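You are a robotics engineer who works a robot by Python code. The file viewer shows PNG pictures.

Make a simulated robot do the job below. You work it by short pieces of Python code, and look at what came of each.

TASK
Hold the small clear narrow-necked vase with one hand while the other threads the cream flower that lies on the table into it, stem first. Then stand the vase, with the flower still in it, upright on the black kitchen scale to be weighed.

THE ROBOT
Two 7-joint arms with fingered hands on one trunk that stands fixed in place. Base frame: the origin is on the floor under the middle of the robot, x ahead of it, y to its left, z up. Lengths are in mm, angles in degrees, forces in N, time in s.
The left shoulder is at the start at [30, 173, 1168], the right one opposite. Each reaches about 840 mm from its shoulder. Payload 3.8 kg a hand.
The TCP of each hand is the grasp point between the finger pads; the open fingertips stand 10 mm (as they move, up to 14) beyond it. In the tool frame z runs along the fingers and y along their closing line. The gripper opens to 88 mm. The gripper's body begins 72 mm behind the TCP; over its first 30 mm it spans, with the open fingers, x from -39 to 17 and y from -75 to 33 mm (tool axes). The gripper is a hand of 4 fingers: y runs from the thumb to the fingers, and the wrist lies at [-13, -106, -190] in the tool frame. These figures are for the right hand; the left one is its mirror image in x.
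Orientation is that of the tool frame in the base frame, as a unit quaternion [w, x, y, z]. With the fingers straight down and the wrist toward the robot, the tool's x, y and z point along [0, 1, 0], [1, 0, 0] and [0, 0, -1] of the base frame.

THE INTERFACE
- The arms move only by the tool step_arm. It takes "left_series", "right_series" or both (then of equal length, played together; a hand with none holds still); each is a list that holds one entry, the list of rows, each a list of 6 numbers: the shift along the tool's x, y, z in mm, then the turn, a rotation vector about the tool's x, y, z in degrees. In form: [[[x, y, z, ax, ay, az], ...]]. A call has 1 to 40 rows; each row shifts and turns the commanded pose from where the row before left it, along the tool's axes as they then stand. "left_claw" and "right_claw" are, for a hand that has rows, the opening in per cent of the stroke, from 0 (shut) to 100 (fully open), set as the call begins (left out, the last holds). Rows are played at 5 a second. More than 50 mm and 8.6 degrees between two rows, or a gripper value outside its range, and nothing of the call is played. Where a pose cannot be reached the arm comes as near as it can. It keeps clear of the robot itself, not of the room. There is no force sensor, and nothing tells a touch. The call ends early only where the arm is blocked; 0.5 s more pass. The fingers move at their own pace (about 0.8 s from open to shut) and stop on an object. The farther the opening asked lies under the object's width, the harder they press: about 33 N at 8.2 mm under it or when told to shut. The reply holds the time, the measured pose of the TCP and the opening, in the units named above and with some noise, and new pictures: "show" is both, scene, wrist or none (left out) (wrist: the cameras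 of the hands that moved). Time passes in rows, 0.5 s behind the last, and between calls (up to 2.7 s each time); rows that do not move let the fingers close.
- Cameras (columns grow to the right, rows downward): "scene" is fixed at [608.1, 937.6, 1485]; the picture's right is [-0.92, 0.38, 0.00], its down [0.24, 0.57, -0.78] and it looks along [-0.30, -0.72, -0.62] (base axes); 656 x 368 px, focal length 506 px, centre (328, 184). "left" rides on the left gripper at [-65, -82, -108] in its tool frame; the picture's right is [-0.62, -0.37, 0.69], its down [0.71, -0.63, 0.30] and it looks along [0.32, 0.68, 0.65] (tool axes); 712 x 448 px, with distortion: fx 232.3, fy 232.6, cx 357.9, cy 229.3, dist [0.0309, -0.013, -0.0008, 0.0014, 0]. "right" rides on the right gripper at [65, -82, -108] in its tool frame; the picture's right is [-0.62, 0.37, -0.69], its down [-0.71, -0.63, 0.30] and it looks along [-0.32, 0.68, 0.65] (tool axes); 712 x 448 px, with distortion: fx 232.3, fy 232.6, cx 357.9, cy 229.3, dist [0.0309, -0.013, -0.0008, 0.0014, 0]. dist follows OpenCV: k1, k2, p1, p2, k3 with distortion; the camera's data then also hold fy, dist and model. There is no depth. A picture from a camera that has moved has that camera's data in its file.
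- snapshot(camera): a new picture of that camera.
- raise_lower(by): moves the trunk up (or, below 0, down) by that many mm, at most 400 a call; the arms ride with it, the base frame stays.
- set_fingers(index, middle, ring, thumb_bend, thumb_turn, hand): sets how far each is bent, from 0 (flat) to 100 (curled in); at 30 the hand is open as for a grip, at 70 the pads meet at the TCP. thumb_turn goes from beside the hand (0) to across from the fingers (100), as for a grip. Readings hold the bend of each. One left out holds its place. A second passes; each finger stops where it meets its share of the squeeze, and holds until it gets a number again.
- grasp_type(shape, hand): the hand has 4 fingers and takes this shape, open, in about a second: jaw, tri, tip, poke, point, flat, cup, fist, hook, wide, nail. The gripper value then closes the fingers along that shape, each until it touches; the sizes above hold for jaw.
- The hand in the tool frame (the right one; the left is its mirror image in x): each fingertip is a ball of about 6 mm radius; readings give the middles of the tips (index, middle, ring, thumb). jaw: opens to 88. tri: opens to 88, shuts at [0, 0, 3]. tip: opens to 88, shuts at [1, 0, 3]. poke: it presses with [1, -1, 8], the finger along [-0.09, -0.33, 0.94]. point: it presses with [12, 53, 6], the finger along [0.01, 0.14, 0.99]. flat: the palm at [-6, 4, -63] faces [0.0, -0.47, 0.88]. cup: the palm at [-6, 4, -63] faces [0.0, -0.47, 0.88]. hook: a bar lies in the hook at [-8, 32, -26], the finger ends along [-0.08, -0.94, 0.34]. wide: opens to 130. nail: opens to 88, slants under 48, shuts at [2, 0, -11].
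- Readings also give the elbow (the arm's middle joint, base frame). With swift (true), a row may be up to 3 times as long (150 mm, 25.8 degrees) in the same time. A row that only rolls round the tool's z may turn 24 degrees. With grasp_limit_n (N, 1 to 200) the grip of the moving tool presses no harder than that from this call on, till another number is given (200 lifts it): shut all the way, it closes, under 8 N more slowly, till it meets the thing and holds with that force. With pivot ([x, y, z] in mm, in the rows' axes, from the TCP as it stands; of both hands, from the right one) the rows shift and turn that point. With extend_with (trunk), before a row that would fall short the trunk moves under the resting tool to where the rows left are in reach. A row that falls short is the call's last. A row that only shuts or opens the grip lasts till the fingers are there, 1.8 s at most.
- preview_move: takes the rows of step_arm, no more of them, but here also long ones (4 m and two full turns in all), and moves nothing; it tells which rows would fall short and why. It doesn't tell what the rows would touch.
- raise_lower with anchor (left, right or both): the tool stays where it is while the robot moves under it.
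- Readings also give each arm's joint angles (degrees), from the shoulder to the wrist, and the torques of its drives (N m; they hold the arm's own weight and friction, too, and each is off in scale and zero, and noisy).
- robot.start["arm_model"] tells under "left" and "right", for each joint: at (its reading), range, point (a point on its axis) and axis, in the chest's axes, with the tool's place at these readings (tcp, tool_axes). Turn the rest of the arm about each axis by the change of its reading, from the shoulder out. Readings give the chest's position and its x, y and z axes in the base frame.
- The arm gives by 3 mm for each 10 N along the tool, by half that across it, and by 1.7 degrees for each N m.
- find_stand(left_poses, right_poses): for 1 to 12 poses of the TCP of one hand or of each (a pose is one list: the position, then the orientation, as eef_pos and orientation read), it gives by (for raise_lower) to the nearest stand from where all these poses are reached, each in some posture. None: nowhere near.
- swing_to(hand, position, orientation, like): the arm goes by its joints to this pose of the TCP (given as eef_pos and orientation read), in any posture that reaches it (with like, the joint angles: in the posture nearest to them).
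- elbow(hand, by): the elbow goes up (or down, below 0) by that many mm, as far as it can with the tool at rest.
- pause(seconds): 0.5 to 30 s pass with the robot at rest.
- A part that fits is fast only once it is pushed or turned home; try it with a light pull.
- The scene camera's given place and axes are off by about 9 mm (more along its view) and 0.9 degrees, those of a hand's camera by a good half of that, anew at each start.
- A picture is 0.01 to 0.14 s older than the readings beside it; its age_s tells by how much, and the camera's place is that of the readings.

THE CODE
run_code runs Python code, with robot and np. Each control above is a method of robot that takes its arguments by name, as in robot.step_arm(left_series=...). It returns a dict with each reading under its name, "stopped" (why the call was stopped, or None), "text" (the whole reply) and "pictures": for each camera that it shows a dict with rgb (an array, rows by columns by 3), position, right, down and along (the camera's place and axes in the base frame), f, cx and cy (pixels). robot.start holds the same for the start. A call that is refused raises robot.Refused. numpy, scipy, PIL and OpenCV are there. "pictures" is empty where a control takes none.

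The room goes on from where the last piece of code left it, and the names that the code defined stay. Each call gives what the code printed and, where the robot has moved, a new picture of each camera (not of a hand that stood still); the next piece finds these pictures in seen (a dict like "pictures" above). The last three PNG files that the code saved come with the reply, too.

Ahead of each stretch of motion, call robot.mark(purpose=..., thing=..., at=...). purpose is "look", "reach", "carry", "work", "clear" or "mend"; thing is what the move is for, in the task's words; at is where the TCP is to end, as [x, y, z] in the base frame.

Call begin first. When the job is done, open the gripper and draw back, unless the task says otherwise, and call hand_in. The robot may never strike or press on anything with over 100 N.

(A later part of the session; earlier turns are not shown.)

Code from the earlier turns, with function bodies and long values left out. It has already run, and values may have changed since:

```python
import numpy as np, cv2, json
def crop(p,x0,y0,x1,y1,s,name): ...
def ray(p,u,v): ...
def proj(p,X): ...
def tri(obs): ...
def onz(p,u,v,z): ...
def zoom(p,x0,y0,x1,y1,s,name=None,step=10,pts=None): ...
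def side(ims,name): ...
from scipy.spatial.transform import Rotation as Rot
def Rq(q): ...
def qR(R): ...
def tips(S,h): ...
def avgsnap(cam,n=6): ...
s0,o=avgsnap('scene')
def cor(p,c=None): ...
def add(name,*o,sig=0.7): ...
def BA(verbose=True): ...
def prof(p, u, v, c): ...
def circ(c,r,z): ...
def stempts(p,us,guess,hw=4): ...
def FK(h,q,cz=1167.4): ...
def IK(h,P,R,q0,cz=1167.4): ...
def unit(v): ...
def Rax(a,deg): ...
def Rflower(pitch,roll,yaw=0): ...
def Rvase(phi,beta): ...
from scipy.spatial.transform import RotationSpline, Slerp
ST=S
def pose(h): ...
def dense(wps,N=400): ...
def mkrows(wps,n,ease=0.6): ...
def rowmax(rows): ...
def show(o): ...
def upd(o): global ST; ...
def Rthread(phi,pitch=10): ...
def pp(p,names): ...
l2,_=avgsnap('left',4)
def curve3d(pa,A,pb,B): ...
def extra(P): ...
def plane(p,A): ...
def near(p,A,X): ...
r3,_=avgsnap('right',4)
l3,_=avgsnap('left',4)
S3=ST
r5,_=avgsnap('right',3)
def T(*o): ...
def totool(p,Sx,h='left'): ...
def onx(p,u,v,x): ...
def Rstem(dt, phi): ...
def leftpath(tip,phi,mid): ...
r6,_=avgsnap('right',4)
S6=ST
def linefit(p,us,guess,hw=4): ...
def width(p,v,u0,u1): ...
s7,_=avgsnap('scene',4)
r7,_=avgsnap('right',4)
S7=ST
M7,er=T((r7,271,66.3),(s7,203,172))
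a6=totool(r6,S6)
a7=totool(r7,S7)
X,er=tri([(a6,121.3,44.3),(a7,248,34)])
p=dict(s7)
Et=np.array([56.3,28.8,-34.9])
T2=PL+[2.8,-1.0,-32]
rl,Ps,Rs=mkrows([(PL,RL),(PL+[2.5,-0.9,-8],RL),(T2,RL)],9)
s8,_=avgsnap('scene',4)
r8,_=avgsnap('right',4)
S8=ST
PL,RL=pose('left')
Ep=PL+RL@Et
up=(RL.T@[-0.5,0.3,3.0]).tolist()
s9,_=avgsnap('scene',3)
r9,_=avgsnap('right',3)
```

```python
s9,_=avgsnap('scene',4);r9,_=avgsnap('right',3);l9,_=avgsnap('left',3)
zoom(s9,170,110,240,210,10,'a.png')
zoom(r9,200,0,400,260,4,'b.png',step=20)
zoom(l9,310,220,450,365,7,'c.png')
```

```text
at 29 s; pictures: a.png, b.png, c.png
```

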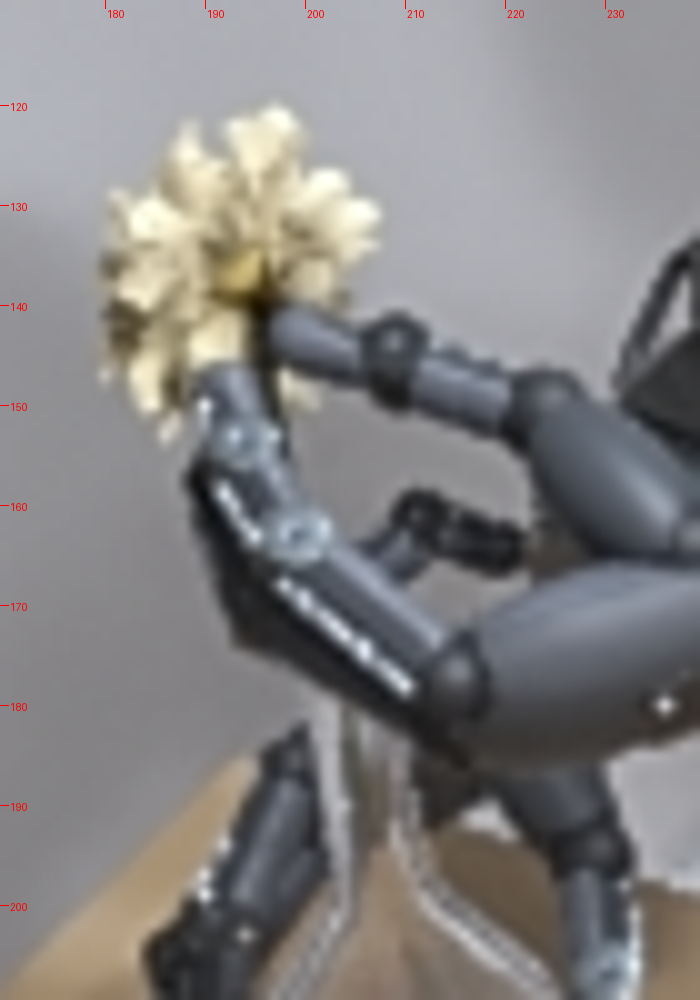

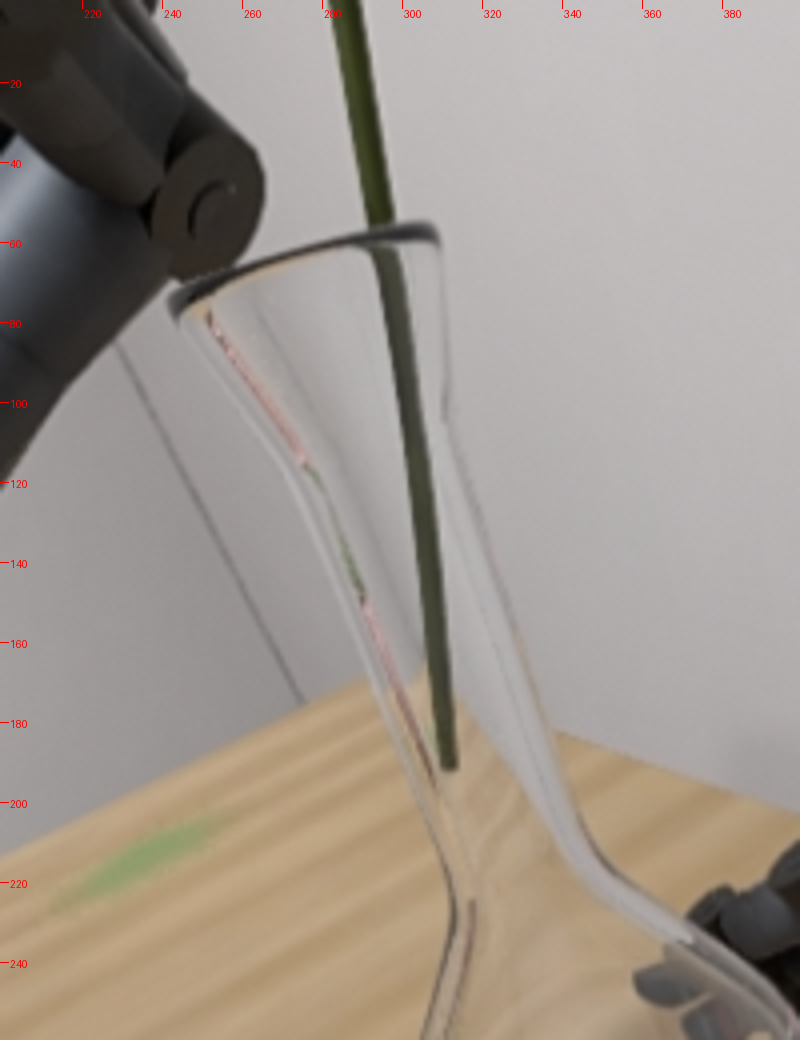

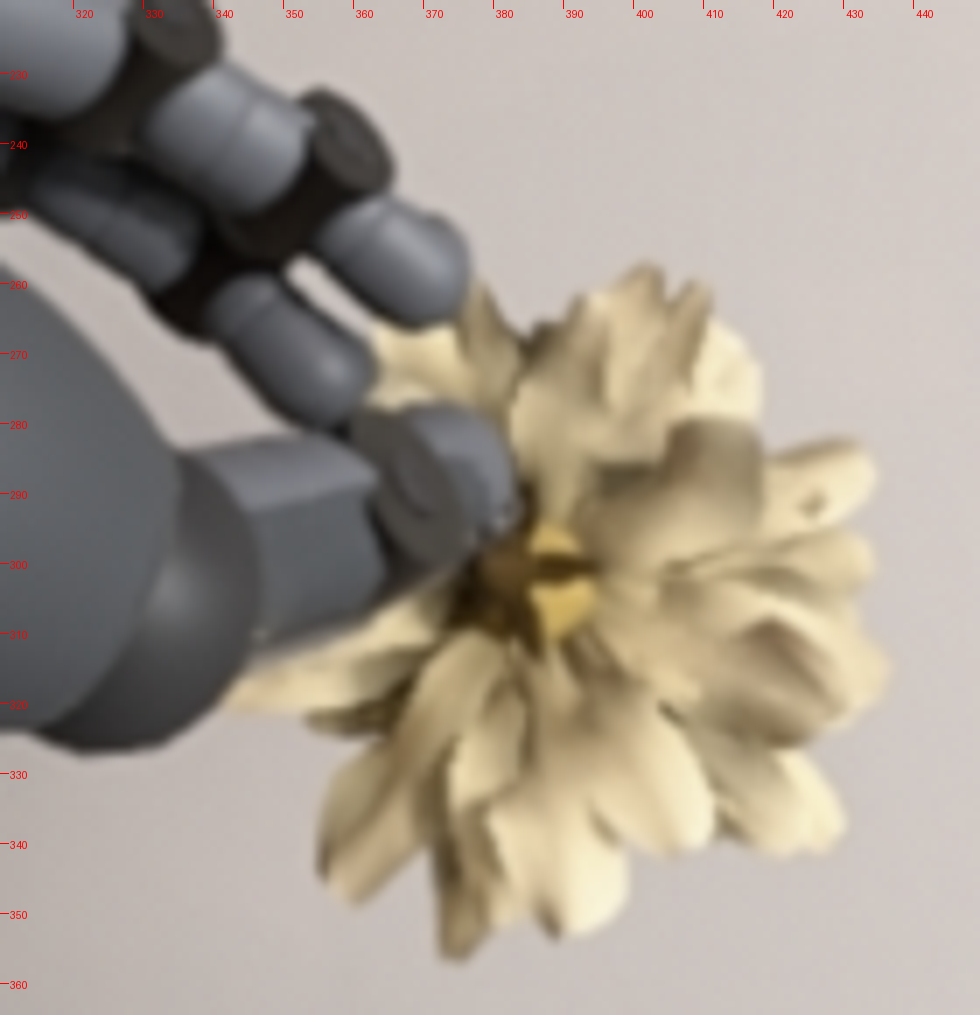

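```python
PL,RL=pose('left');PR,RR=pose('right')
C9,er=T((s9,195.7,140),(l9,381,301));print('calyx',C9,er,(RL.T@(C9-PL)).round(1))
H9,er=T((s9,193.5,136.5),(l9,390,303));print('head base',H9,er)
M9,er=T((r9,274.8,64.5),(s9,202.6,171.7));print('mouth',M9,er)
n_,k_=plane(r9,[(286,0),(295,60)])
for uv in [(196,144),(196.8,150),(197.7,155)]:
    o2,d2=ray(cor(s9),*uv);X=o2+d2*(k_-n_@o2)/(n_@d2);print(uv,X.round(1),(RL.T@(X-PL)).round(1),proj(cor(l9),X).round(0))
o2,d2=ray(cor(r9),311.5,192)
for t in (112,116,120,124,128): X=o2+t*d2;print(t,X.round(1),np.linalg.norm(X-C9).round(1),proj(cor(s9),X).round(1))
o2,d2=ray(cor(r9),295,60)
for t in (100,104,108,112): X=o2+t*d2;print(t,X.round(1))
print('calyx off right plane',n_@C9-k_)
print('ring PIP from right cam',[ (RL.T@(ray(cor(r9),251,51)[0]+t*ray(cor(r9),251,51)[1]-PL)).round(0).tolist() for t in (92,97,102)])
```

```text
calyx [531.3  99.9 965.2] [1.5, 1.5] [  7.3 -12.4  15.6]
head base [533.7  94.8 970.1] [1.2, 1.2]
mouth [531.9 127.1 908.4] [0.7, 0.7]
(196, 144) [532.9 106.4 958.7] [ 8.9 -6.   9.1] [[367. 292.]]
(196.8, 150) [533.7 109.6 947.3] [16.4  0.4  2.5] [[349. 290.]]
(197.7, 155) [533.9 112.2 937.5] [23.1  5.5 -3.3] [[334. 290.]]
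112 [528.9 131.9 860.8] 109.2 [[207.8 191.7]]
116 [532.2 133.5 859.3] 111.1 [[206.4 193.2]]
120 [535.6 135.2 857.8] 113.1 [[205.  194.7]]
124 [538.9 136.8 856.3] 115.2 [[203.5 196.2]]
128 [542.2 138.5 854.8] 117.4 [[202.1 197.7]]
100 [530.3 118.4 908.1]
104 [534.  119.8 908.3]
108 [537.8 121.1 908.5]
112 [541.6 122.4 908.7]
calyx off right plane -3.8703361077241993
ring PIP from right cam [[38.0, 8.0, -32.0], [35.0, 12.0, -31.0], [33.0, 16.0, -30.0]]
at 29 s; pictures: none, as the robot has not moved
```

```python
for nm,o in dict(A=[(l2,426,263.5),(l3,380,253.5)],B=[(l2,446,281),(l3,405,273.5)],C=[(l2,417.5,248),(l3,368.5,234.5)],D=[(l2,416.5,235),(l3,369.5,217.5)],cal=[(l2,455.5,252.5),(l3,410.5,237)],Bm=[(l2,436,270),(l3,393,258)]).items():
    X,er=T(*o);print(nm,X,er,'below stem',(np.interp(X[0],[590,616.5,632],[766.5,772.4,775.4])-X[2]).round(1))
print(T((l9,374,355),(s9,207,133)),T((l9,360,348),(s9,201,149)))
def segd(a,b,Q):
    t=np.clip(((Q-a)@(b-a))/((b-a)@(b-a)),0,1);return np.linalg.norm(Q-(a+t[:,None]*(b-a)),axis=1).min()
ring=[np.array(v,float) for v in ([29,25,-64],[32,13,-30],[24,-6,-31])]
mid=[np.array(v,float) for v in ([10,30,-62],[14,34,-24],[10,22,-9],[7.5,12,3])]
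def clr(P,R,Mc):
    Q=np.vstack([circ(Mc,12,Mc[2]),circ(Mc,8,Mc[2]-15),circ(Mc,8,Mc[2]-30)]);Q=(Q-P)@R
    return round(min(segd(ring[i],ring[i+1],Q) for i in range(2))-7.5,1),round(min(segd(mid[i],mid[i+1],Q) for i in range(3))-6.5,1)
print('now',clr(PL,RL,M9),'at touch',clr(np.array(S8['left_eef_pos']),Rq(S8['left_orientation']),M9))
R2=Rthread(-80,14);Xp=np.array([533.4,109.3,949]);T3=Xp-1.0*R2[:,2]
Rm=Slerp([0,1],Rot.from_matrix([RL,R2]))(0.55).as_matrix()
w=[(PL,RL),(np.array([531.5,125,957]),Rm),(T3+[0,8,2],R2)]
rl,Ps,Rs=mkrows(w,10)
stemnow=np.array([[533,119.4,908],[533.9,112.2,937.5],[533.7,109.6,947.3],[532.9,106.4,958.7],[531.3,100,965]])
for p_,r_ in zip(Ps,Rs): print(p_.round(0),clr(p_,r_.as_matrix(),M9),((stemnow[1:]-p_)@r_.as_matrix()).round(0).tolist())
print(rowmax(rl),robot.preview_move(left_series=[rl])['text'])
print('end',clr(np.array([532,126,925.]),R2,M9))
```

```text
A [614.9 330.3 766.4] [0.2, 0.2] below stem 5.6
B [617.6 348.1 754.9] [0.3, 0.3] below stem 17.7
C [608.1 318.6 772.5] [0.3, 0.3] below stem -2.0
D [604.2 308.9 767.1] [0.2, 0.2] below stem 2.6
cal [589.2 338.  766.7] [0.1, 0.1] below stem -0.2
Bm [613.9 337.4 760.9] [0.9, 0.9] below stem 10.9
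(array([506.6,  80.2, 959.5]), [1.8, 1.8]) (array([520.9,  77.8, 937.3]), [9.2, 9.2])
now (np.float64(-3.1), np.float64(13.0)) at touch (np.float64(-5.2), np.float64(12.2))
[534. 120. 960.] (np.float64(-3.1), np.float64(13.0)) [[23.0, 5.0, -3.0], [16.0, 0.0, 2.0], [9.0, -6.0, 9.0], [7.0, -12.0, 15.0]]
[534. 121. 960.] (np.float64(-1.4), np.float64(15.3)) [[24.0, 5.0, -1.0], [17.0, 0.0, 4.0], [9.0, -6.0, 11.0], [7.0, -12.0, 17.0]]
[533. 123. 960.] (np.float64(0.6), np.float64(18.3)) [[24.0, 4.0, 1.0], [17.0, -0.0, 7.0], [8.0, -6.0, 13.0], [6.0, -12.0, 19.0]]
[532. 124. 959.] (np.float64(2.9), np.float64(21.8)) [[24.0, 3.0, 5.0], [16.0, -1.0, 9.0], [7.0, -6.0, 15.0], [4.0, -12.0, 21.0]]
[532. 125. 958.] (np.float64(6.2), np.float64(25.0)) [[23.0, 2.0, 8.0], [14.0, -1.0, 12.0], [5.0, -6.0, 17.0], [1.0, -11.0, 23.0]]
[532. 125. 957.] (np.float64(10.1), np.float64(27.6)) [[21.0, 1.0, 10.0], [12.0, -1.0, 14.0], [2.0, -5.0, 18.0], [-3.0, -10.0, 24.0]]
[532. 125. 956.] (np.float64(13.8), np.float64(29.4)) [[19.0, 1.0, 12.0], [10.0, -1.0, 15.0], [-2.0, -5.0, 18.0], [-7.0, -9.0, 24.0]]
[532. 123. 955.] (np.float64(16.3), np.float64(29.9)) [[17.0, 0.0, 12.0], [7.0, -1.0, 14.0], [-5.0, -4.0, 16.0], [-11.0, -7.0, 22.0]]
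[532. 121. 953.] (np.float64(17.8), np.float64(29.7)) [[14.0, 0.0, 12.0], [4.0, -1.0, 13.0], [-7.0, -3.0, 14.0], [-14.0, -6.0, 19.0]]
[533. 120. 952.] (np.float64(18.7), np.float64(29.1)) [[13.0, -0.0, 10.0], [3.0, -1.0, 11.0], [-9.0, -3.0, 11.0], [-16.0, -6.0, 16.0]]
[533. 118. 951.] (np.float64(19.2), np.float64(28.5)) [[12.0, -0.0, 9.0], [2.0, -1.0, 9.0], [-10.0, -2.0, 9.0], [-18.0, -5.0, 14.0]]
(np.float64(2.5), np.float64(6.8)) every row is in reach
left fingertips at the last pose, as now bent (base frame): [[542.0, 116.0, 959.0], [542.0, 120.0, 944.0], [518.0, 168.0, 943.0], [523.0, 116.0, 951.0]]
end (np.float64(15.6), np.float64(2.1))
at 29 s; pictures: scene
```

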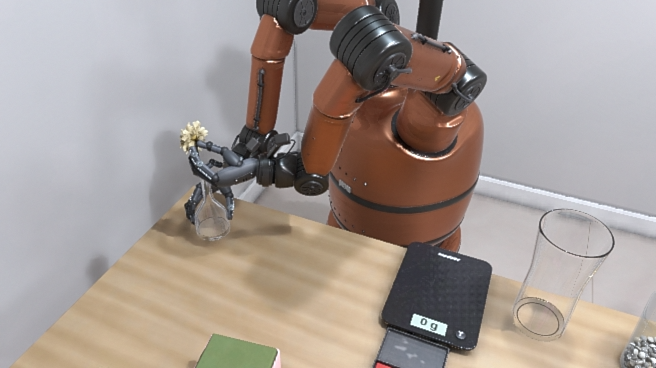

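```python
R2=Rthread(-62,12);Xp=np.array([533.4,109.4,948]);T3=Xp-1.0*R2[:,2]-0.5*R2[:,1]
Rm=Slerp([0,1],Rot.from_matrix([RL,R2]))(0.5).as_matrix()
rl,Ps,Rs=mkrows([(PL,RL),(np.array([531,121.5,958]),Rm),(T3,R2)],10)
for p_,r_ in zip(Ps,Rs): print(p_.round(0),clr(p_,r_.as_matrix(),M9),((stemnow[1:]-p_)@r_.as_matrix()).round(0).tolist())
pv=robot.preview_move(left_series=[rl])['text'];print(rowmax(rl),pv)
if 'every row' in pv:
    robot.mark(purpose='mend',thing='stem of the cream flower, caught halfway in the neck',at=T3.round(0).tolist())
    upd(robot.step_arm(left_series=[rl],left_claw=16))
    s10,_=avgsnap('scene',3);r10,_=avgsnap('right',3);l10,_=avgsnap('left',3);S10=ST
    PL,RL=pose('left');ln=np.array([PL+RL@[x,0,3] for x in (-14,-7,0,7,14,28)])
    zoom(s10,170,110,240,210,8,'a.png',pts=proj(cor(s10),ln))
    zoom(r10,150,0,400,300,3,'b.png',step=20,pts=proj(cor(r10),ln))
    zoom(l10,290,190,470,365,6,'c.png',pts=proj(cor(l10),ln))
```

```text
[534. 120. 960.] (np.float64(-3.1), np.float64(13.0)) [[23.0, 5.0, -3.0], [16.0, 0.0, 2.0], [9.0, -6.0, 9.0], [7.0, -12.0, 15.0]]
[533. 121. 960.] (np.float64(-1.5), np.float64(14.8)) [[23.0, 5.0, -2.0], [16.0, 0.0, 4.0], [9.0, -6.0, 10.0], [7.0, -12.0, 16.0]]
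[533. 121. 960.] (np.float64(0.5), np.float64(17.1)) [[24.0, 5.0, 0.0], [16.0, 0.0, 5.0], [8.0, -6.0, 11.0], [5.0, -12.0, 17.0]]
[532. 121. 959.] (np.float64(2.6), np.float64(19.9)) [[23.0, 4.0, 2.0], [15.0, -0.0, 7.0], [6.0, -6.0, 12.0], [3.0, -12.0, 18.0]]
[531. 121. 959.] (np.float64(5.1), np.float64(23.0)) [[23.0, 3.0, 5.0], [14.0, -0.0, 9.0], [4.0, -6.0, 13.0], [1.0, -11.0, 19.0]]
[531. 122. 958.] (np.float64(8.3), np.float64(25.9)) [[21.0, 2.0, 7.0], [12.0, -1.0, 10.0], [2.0, -6.0, 14.0], [-3.0, -11.0, 19.0]]
[531. 120. 957.] (np.float64(10.7), np.float64(27.4)) [[19.0, 1.0, 8.0], [10.0, -2.0, 10.0], [-1.0, -5.0, 13.0], [-6.0, -11.0, 18.0]]
[531. 118. 954.] (np.float64(11.4), np.float64(27.4)) [[16.0, 1.0, 7.0], [7.0, -1.0, 9.0], [-5.0, -5.0, 11.0], [-11.0, -10.0, 15.0]]
[532. 115. 952.] (np.float64(11.0), np.float64(26.8)) [[14.0, 2.0, 5.0], [4.0, -0.0, 6.0], [-8.0, -3.0, 7.0], [-14.0, -8.0, 11.0]]
[532. 112. 950.] (np.float64(10.5), np.float64(26.1)) [[12.0, 2.0, 3.0], [2.0, 0.0, 3.0], [-10.0, -2.0, 4.0], [-17.0, -7.0, 7.0]]
[532. 110. 948.] (np.float64(10.0), np.float64(25.4)) [[11.0, 2.0, 1.0], [1.0, 1.0, 1.0], [-11.0, -1.0, 1.0], [-18.0, -6.0, 5.0]]
(np.float64(4.0), np.float64(5.9)) every row is in reach
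left fingertips at the last pose, as now bent (base frame): [[542.0, 111.0, 956.0], [540.0, 114.0, 941.0], [503.0, 153.0, 938.0], [524.0, 105.0, 949.0]]
t 31.3 stopped None chest [0.9, 0.1, 1037.1]
left [532.9, 110.2, 948.4] [0.539, 0.401, 0.666, -0.326] open 13.0 bend [64.0, 64.0, 95.0, 65.0, 100.0] 
  q [3.4, 36.7, -10.7, 129.3, 143.4, 64.4, -101.9] elbow [248.5, 273.1, 1255.5] 
  tips [[-8.2, 11.8, 2.9], [7.9, 13.0, 3.8], [20.7, -6.2, -46.9], [-0.4, -13.5, 2.8]] 
  tau [-4.8, -13.06, 1.44, -2.76, -0.04, 0.9, -0.03]
right [529.9, 128.8, 794.9] [-0.326, 0.67, 0.512, 0.428] open 56.4 bend [44.0, 43.0, 45.0, 47.0, 99.0] 
  q [-35.1, 74.0, -22.9, 107.8, -10.9, -62.2, 80.4] elbow [299.0, -30.2, 1151.0] 
  tips [[5.0, 34.5, 4.0], [-9.4, 35.8, 3.0], [-23.9, 33.9, 0.6], [-0.4, -35.9, 2.2]] 
  tau [-5.76, -13.25, 0.12, -2.13, -0.03, -1.02, -0.09]
at 31 s; pictures: scene, left, a.png, b.png, c.png
```

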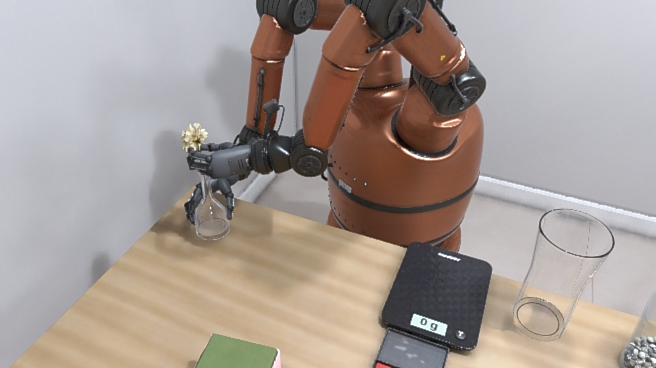

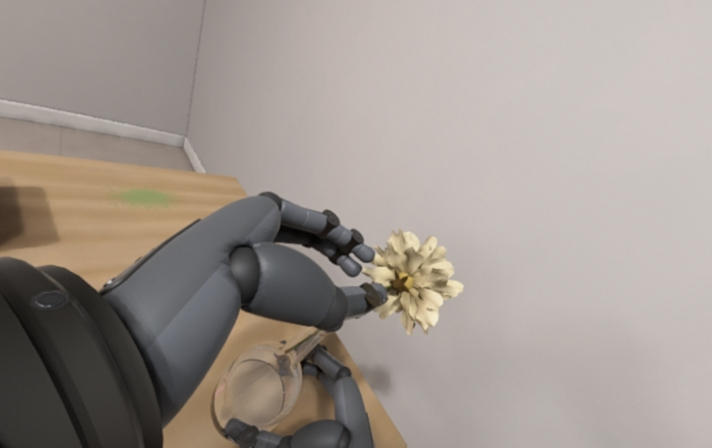

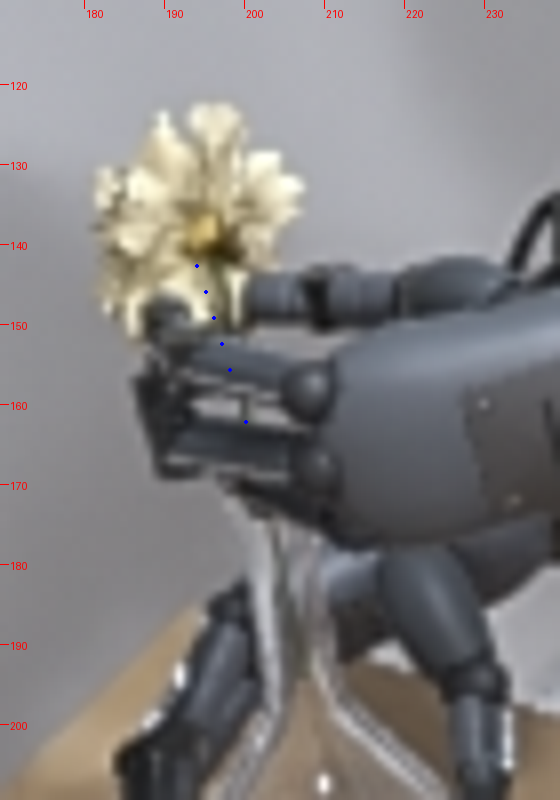

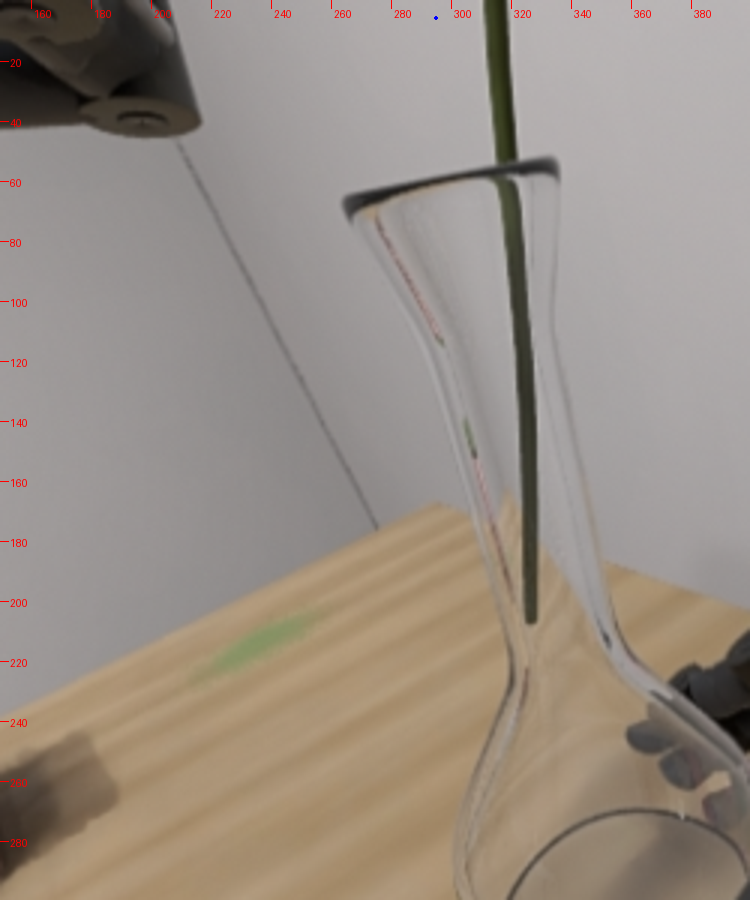

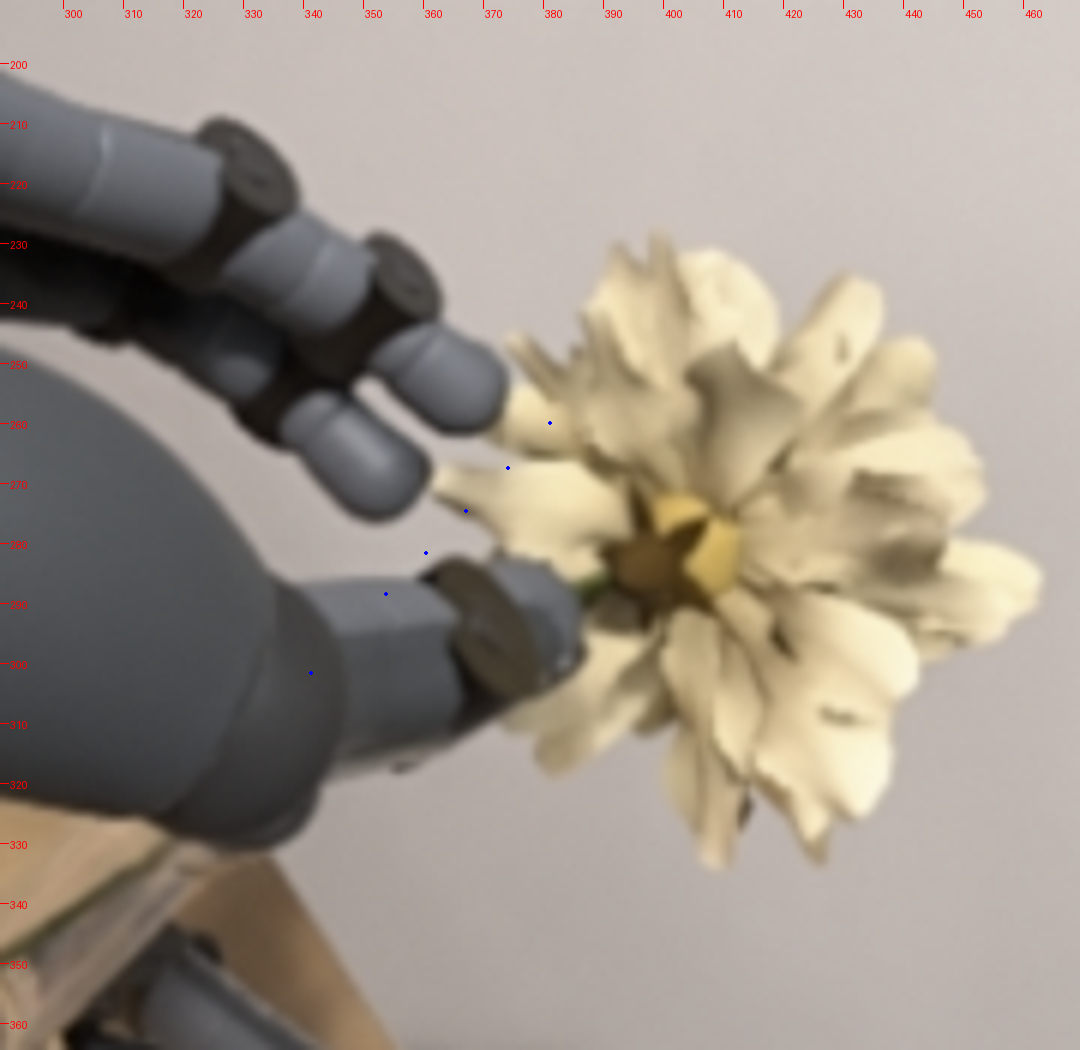

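```python
PL,RL=pose('left');PR,RR=pose('right')
zb=unit([RL[0,2],RL[1,2],0])
Lpark=np.array([500,420,1090.]);Rpark=Rthread(-50,30)
w=[(PL,RL),(PL-45*zb+[0,0,8],RL),(Lpark,Rpark)]
rl,Ps,Rs=mkrows(w,16);print(Ps.round(0)[:6],rowmax(rl))
pv=robot.preview_move(left_series=[rl])['text'];print(pv)
if 'every row' in pv:
    robot.mark(purpose='clear',thing='cream flower',at=Lpark.tolist())
    upd(robot.step_arm(left_series=[rl],left_claw=16))
    s11,_=avgsnap('scene',4);r11,_=avgsnap('right',3);S11=ST
    zoom(s11,170,110,245,245,8,'a.png')
    zoom(r11,220,0,440,380,3,'b.png',step=20)
```

```text
[[533. 110. 948.]
 [527. 119. 950.]
 [519. 132. 952.]
 [512. 148. 956.]
 [510. 167. 961.]
 [508. 189. 968.]] (np.float64(28.7), np.float64(2.6))
every row is in reach
left fingertips at the last pose, as now bent (base frame): [[511.0, 424.0, 1096.0], [507.0, 430.0, 1083.0], [459.0, 456.0, 1096.0], [488.0, 410.0, 1089.0]]
t 35.3 stopped None chest [0.9, 0.1, 1037.1]
left [499.2, 420.3, 1089.6] [0.456, 0.364, 0.785, -0.209] open 12.9 bend [64.0, 64.0, 95.0, 65.0, 100.0] 
  q [16.8, 8.9, -27.3, 104.6, 81.9, 41.2, -47.4] elbow [104.8, 318.5, 1322.7] 
  tips [[-8.2, 11.8, 2.9], [7.9, 13.0, 3.8], [20.7, -6.2, -46.9], [-0.5, -13.0, 2.9]] 
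  tau [-2.97, -11.32, 0.76, -4.86, 0.53, 0.38, -0.14]
right [529.9, 128.9, 794.8] [-0.326, 0.669, 0.512, 0.428] open 55.8 bend [44.0, 43.0, 45.0, 47.0, 99.0] 
  q [-35.2, 74.0, -22.9, 107.8, -10.7, -62.2, 80.3] elbow [299.0, -30.2, 1151.0] 
  tips [[4.0, 33.7, 2.8], [-9.4, 35.8, 3.0], [-23.0, 34.0, -0.1], [-0.4, -35.9, 2.2]] 
  tau [-5.56, -13.04, -0.29, -2.26, 0.05, -1.08, -0.02]
at 35 s; pictures: scene, left, a.png, b.png
```

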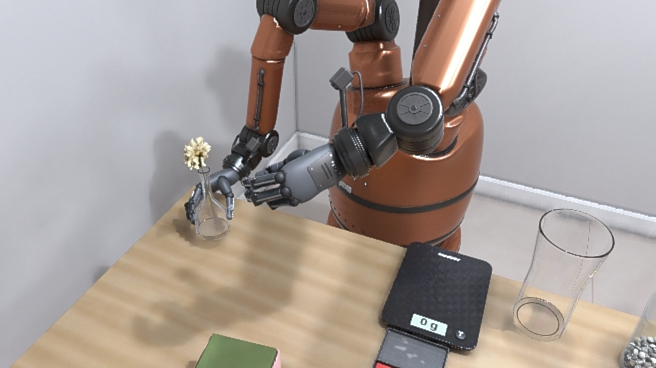

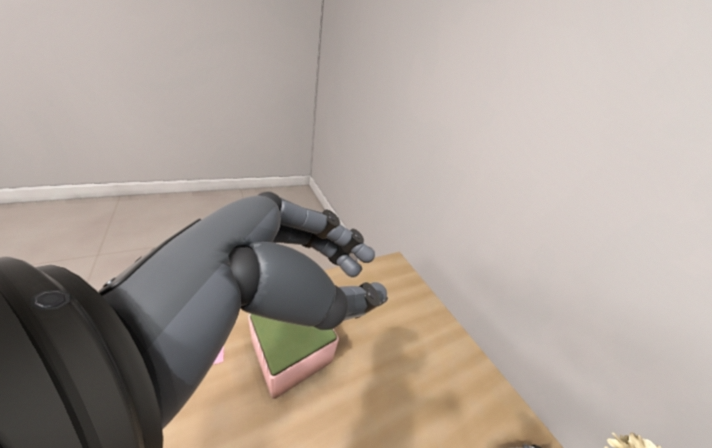

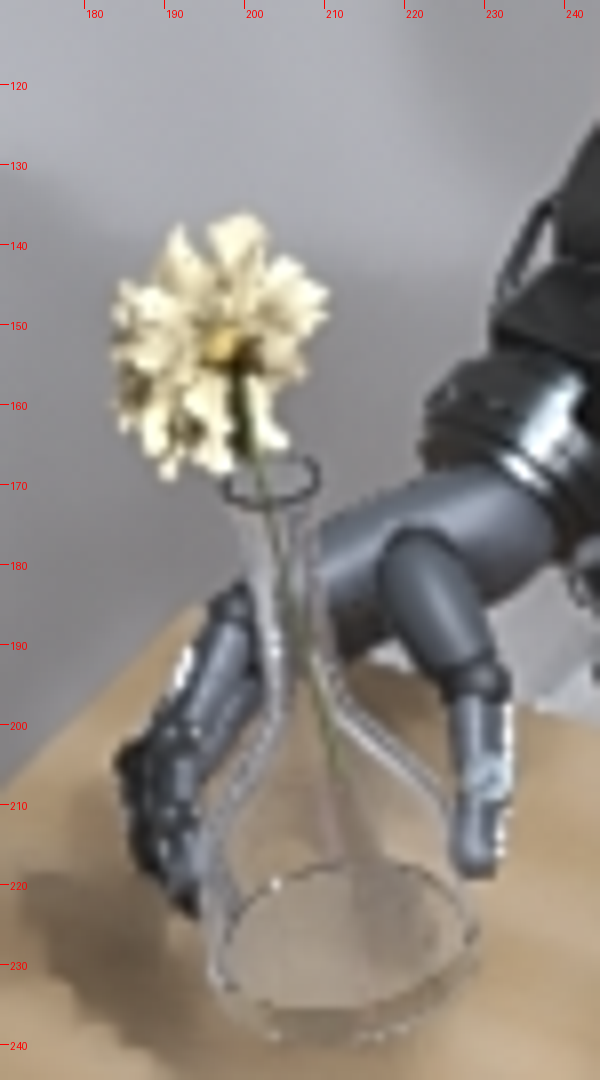

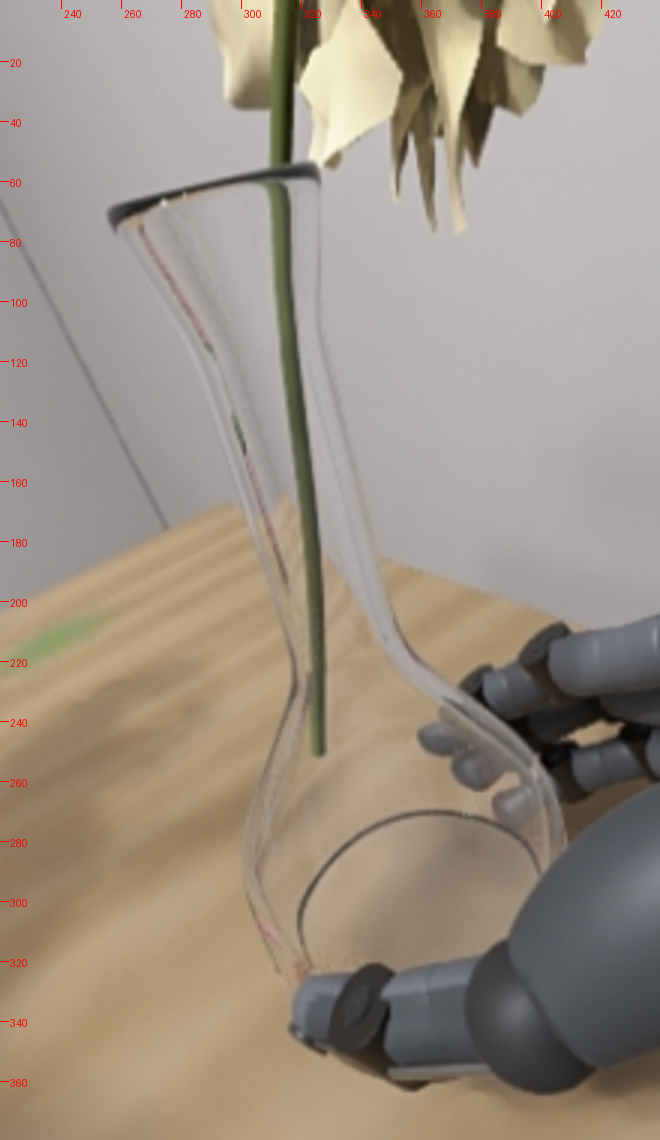

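```python
side([zoom(r3,220,40,425,375,4,step=20),zoom(r11,220,40,425,375,4,step=20)],'b.png')
s11,_=avgsnap('scene',8)
side([zoom(s0,195,150,250,230,12,step=5),zoom(s11,185,160,240,245,12,step=5)],'a.png')
for nm,uv in dict(sc1=(408,240),sc2=(493,263),sc3=(474,352),sc4=(378,320),btn=(460,334),disp=(428,324),dtop=(430,318),logo=(449,257)).items(): print(nm,onz(cor(s11),*uv,757.5))
```

```text
sc1 [164.3 307.8 757.5]
sc2 [ 39.5 426.2 757.5]
sc3 [193.2 579.9 757.5]
sc4 [312.6 463.2 757.5]
btn [194.8 541.5 757.5]
disp [235.2 503.2 757.5]
dtop [225.2 493.6 757.5]
logo [111.8 380.2 757.5]
at 35 s; pictures: b.png, a.png
```

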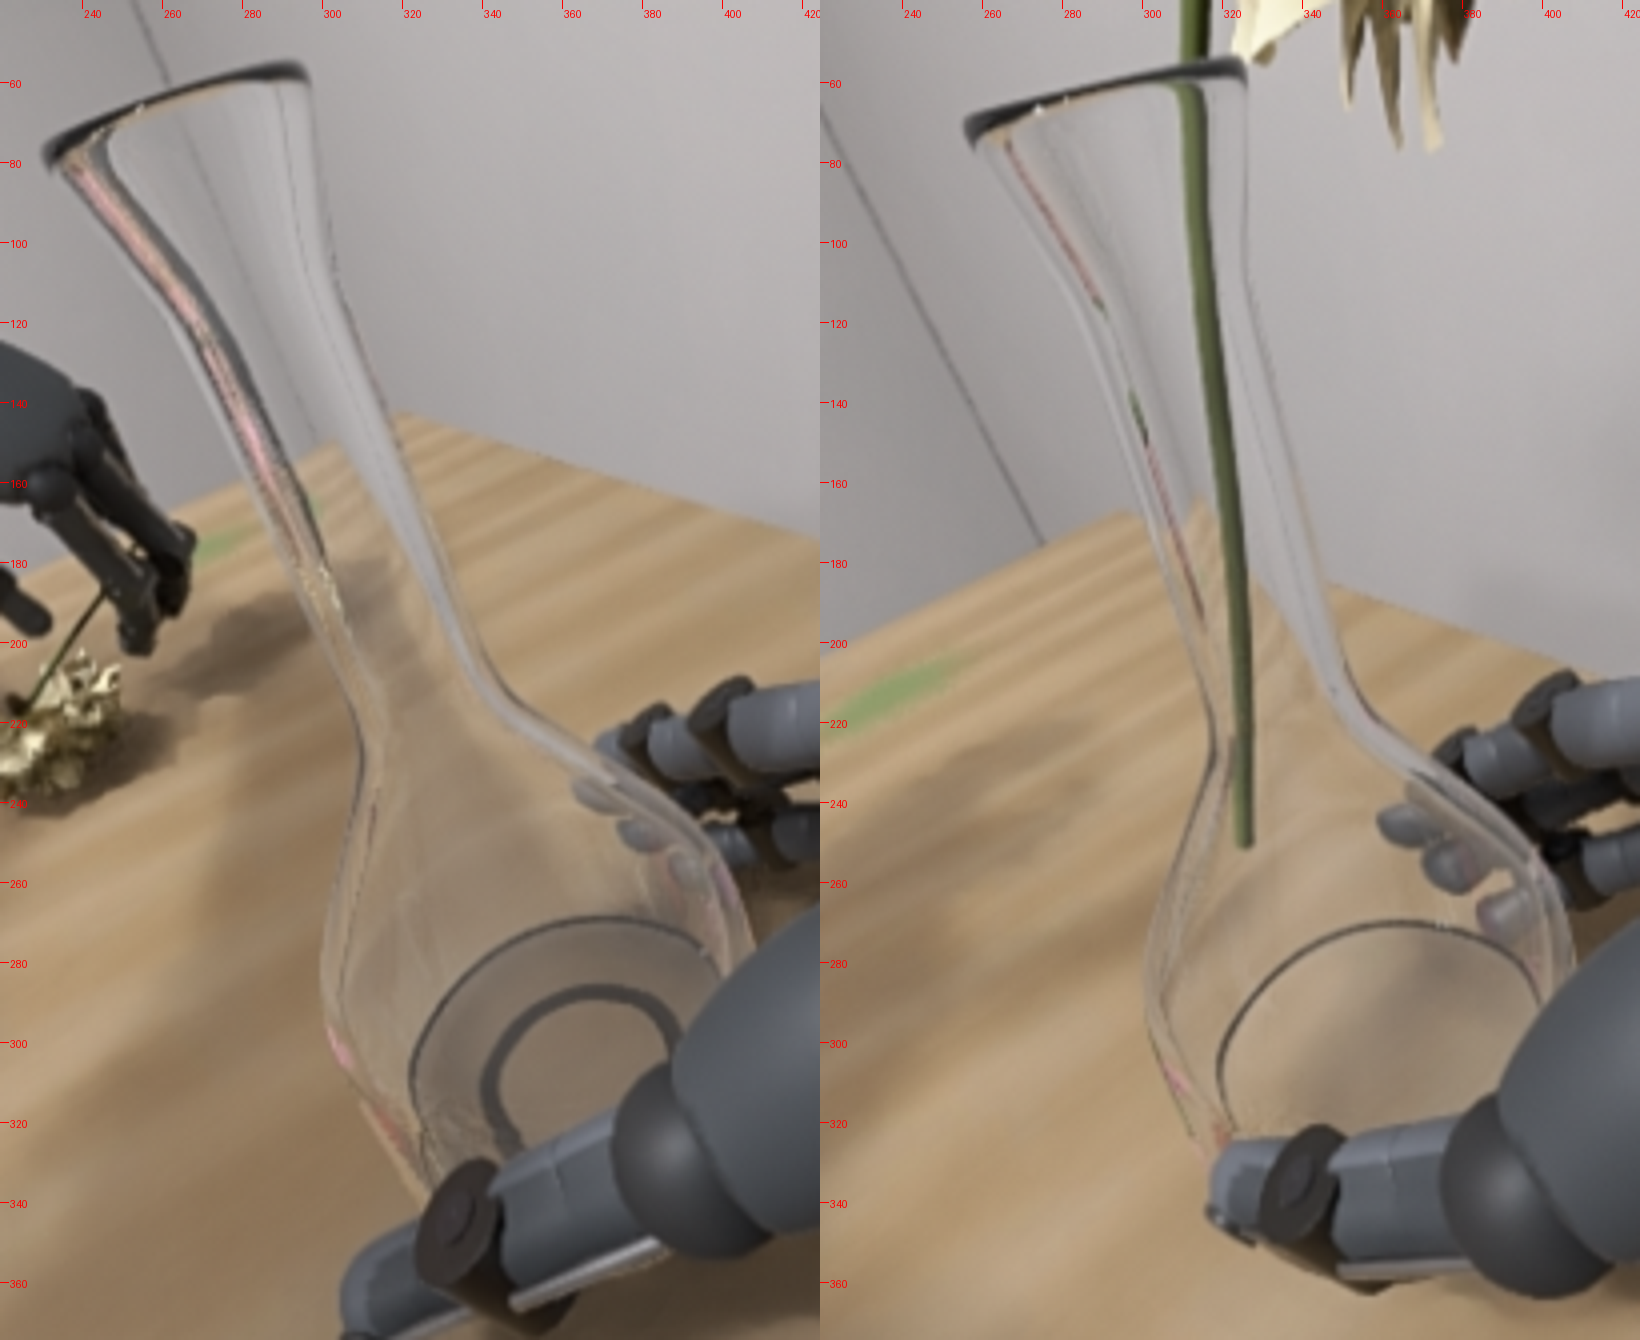

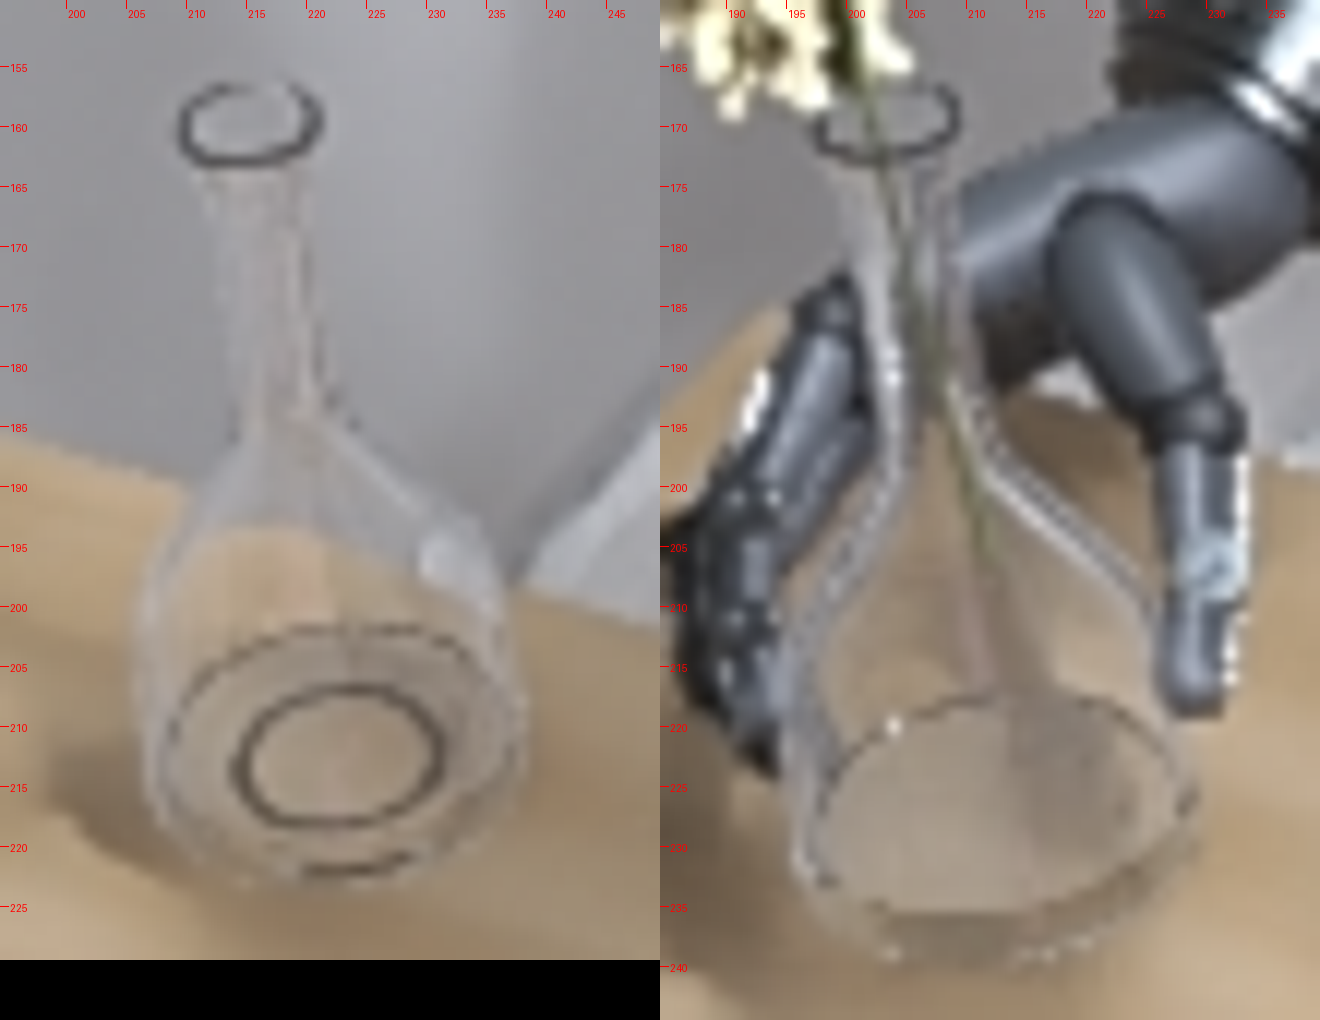

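```python
PR,RR=pose('right');P3,R3=np.array(S3['right_eef_pos']),Rq(S3['right_orientation'])
def rim(p,a,b_,r=11.9):
    p=cor(p);o,d1=ray(p,*a);_,d2=ray(p,*b_);h=np.arccos(d1@d2)/2;return o+unit(d1+d2)*r/np.sin(h)
Ma=rim(r3,(229.7,77.5),(296.5,56));Mb=rim(r11,(255.2,70),(326,55))
print('upright mouth',Ma.round(1),(R3.T@(Ma-P3)).round(1),'now',Mb.round(1),(RR.T@(Mb-PR)).round(1))
Mn,er=T((r11,290.5,62.3),(s11,203.4,169.5));print(Mn,er,(RR.T@(Mn-PR)).round(1))
piv=R3.T@(np.array([Ma[0],Ma[1],772.])-P3)
a0=R3.T@[0,0,1.];a1=unit(RR.T@((Mb+Mn)/2-PR)-piv);print('pivot',piv.round(1),a0.round(3),a1.round(3),np.degrees(np.arccos(a0@a1)),'base axis',(RR@a1).round(3))
tipz=ray(cor(r11),325.5,251);print('stem end ~',[(tipz[0]+t*tipz[1]).round(0).tolist() for t in (130,136,142)])
Bt=piv-a1*(772-739)   # centre of the vase's base in the tool frame
def Rup(phi):
    a=a1;b_=unit(np.array([0,0,1.])-a[2]*a);B=np.array([np.cos(np.radians(phi)),np.sin(np.radians(phi)),0]);A=np.array([0,0,1.])
    return np.stack([A,B,np.cross(A,B)],1)@np.stack([a,b_,np.cross(a,b_)],1).T
SC=np.array([172,438,757.5]);qn=np.array(ST['right_joint angles'])
for phi in (120,135,150):
    Rf=Rup(phi);Pf=SC+[0,0,22]-Rf@Bt
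    w=[(PR,RR),(np.array([390,295,840.]),Rup((75+phi)/2)),(Pf,Rf)]
    rr,Ps,Rs=mkrows(w,24);q=qn
    for p_,r_ in list(zip(Ps,Rs))[::4]: q,e_=IK('right',p_,r_.as_matrix(),q,1037)
    print(phi,Pf.round(0),q,e_,FK('right',q,1037)[2][[3,5]].round(0).tolist(),rowmax(rr))
    back=-70*unit([Rf[0,2],Rf[1,2],0])
    ex=[[*(Rf.T@[0,0,-24]),0,0,0],[*(Rf.T@(back/2+[0,0,8])),0,0,0],[*(Rf.T@(back/2+[0,0,8])),0,0,0]]
    print(robot.preview_move(right_series=[rr+[[float(x) for x in r_] for r_ in ex]])['text'])
```

```text
upright mouth [477.6 120.  889.2] [104.3   1.2 -49.1] now [528.5 119.4 907.8] [ 98.5   1.4 -56.1]
[528.8 120.  907.6] [0.4, 0.4] [ 98.6   1.5 -55.5]
pivot [-1.8  1.4  0.6] [ 0.906 -0.001 -0.423] [ 0.872  0.001 -0.49 ] 4.2587992611355885 base axis [-0.022 -0.074  0.997]
stem end ~ [[527.0, 137.0, 826.0], [531.0, 140.0, 822.0], [535.0, 142.0, 819.0]]
120 [171. 438. 814.] [-72.  80.  -4. 100.  -9. -47.  71.] 0.0 [[132.0, 108.0, 1162.0], [163.0, 235.0, 893.0]] (np.float64(26.2), np.float64(2.7))
every row is in reach
right fingertips at the last pose, as now bent (base frame): [[233.0, 399.0, 809.0], [238.0, 394.0, 798.0], [241.0, 385.0, 787.0], [174.0, 361.0, 806.0]]
135 [171. 437. 814.] [-64.  81.  -3.  94. -37. -44.  82.] 0.0 [[173.0, 94.0, 1151.0], [214.0, 240.0, 893.0]] (np.float64(26.2), np.float64(3.5))
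every row is in reach
right fingertips at the last pose, as now bent (base frame): [[241.0, 416.0, 809.0], [247.0, 413.0, 798.0], [252.0, 405.0, 787.0], [194.0, 365.0, 806.0]]
150 [171. 437. 814.] [-61.  84.  -6.  82. -66. -47. 100.] 0.0 [[190.0, 92.0, 1133.0], [268.0, 261.0, 898.0]] (np.float64(26.1), np.float64(4.4))
every row is in reach
right fingertips at the last pose, as now bent (base frame): [[245.0, 435.0, 809.0], [252.0, 433.0, 797.0], [259.0, 427.0, 787.0], [212.0, 373.0, 806.0]]
at 35 s; pictures: scene
```

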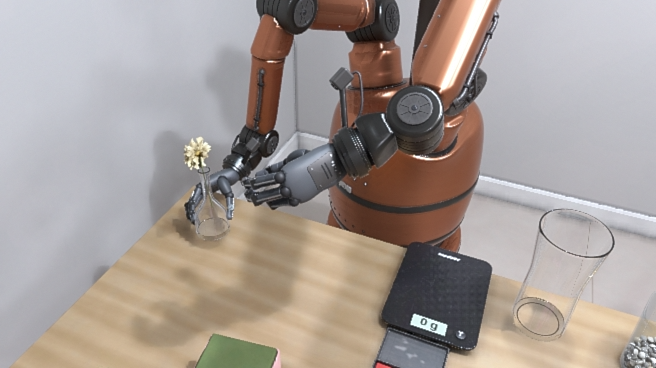

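```python
phi=138;Rf=Rup(phi);Pf=SC+[0,0,18]-Rf@Bt
w=[(PR,RR),(np.array([390,295,835.]),Rup((75+phi)/2)),(Pf,Rf)]
rr,Ps,Rs=mkrows(w,24,0.85);print(rowmax(rr))
pv=robot.preview_move(right_series=[rr])['text'];print(pv)
if 'every row' in pv:
    robot.mark(purpose='carry',thing='vase with the flower to the black kitchen scale',at=(Pf-[0,0,18]).round(0).tolist())
    upd(robot.step_arm(right_series=[rr]))
    s12,_=avgsnap('scene',4);r12,_=avgsnap('right',3);S12=ST
    zoom(s12,360,170,520,368,5,'a.png',step=20)
    zoom(r12,100,0,560,448,2,'b.png',step=20)
```

```text
(np.float64(28.9), np.float64(4.1))
every row is in reach
right fingertips at the last pose, as now bent (base frame): [[190.0, 467.0, 813.0], [196.0, 464.0, 802.0], [202.0, 456.0, 791.0], [145.0, 413.0, 810.0]]
t 40.6 stopped None chest [0.8, 0.3, 1036.6]
left [499.2, 420.3, 1089.5] [0.456, 0.364, 0.785, -0.209] open 12.9 bend [64.0, 64.0, 95.0, 65.0, 100.0] 
  q [16.8, 8.9, -27.3, 104.6, 81.8, 41.2, -47.3] elbow [104.8, 318.5, 1322.7] 
  tips [[-8.2, 11.8, 2.9], [7.9, 13.0, 3.8], [20.7, -6.2, -46.9], [-0.5, -13.0, 2.9]] 
  tau [-3.07, -10.43, 0.69, -5.09, 0.46, 0.46, -0.02]
right [172.4, 439.3, 810.5] [-0.472, 0.31, 0.805, 0.182] open 55.7 bend [44.0, 43.0, 45.0, 47.0, 100.0] 
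  q [-62.3, 81.8, -2.6, 91.2, -43.3, -43.4, 83.9] elbow [179.1, 92.5, 1147.7] 
  tips [[5.2, 34.4, 3.0], [-9.4, 35.8, 3.0], [-23.0, 34.0, -0.1], [-1.0, -35.8, 1.9]] 
  tau [-3.12, -14.52, 1.72, -3.5, 0.17, -0.91, -0.02]
at 41 s; pictures: scene, right, a.png, b.png
```

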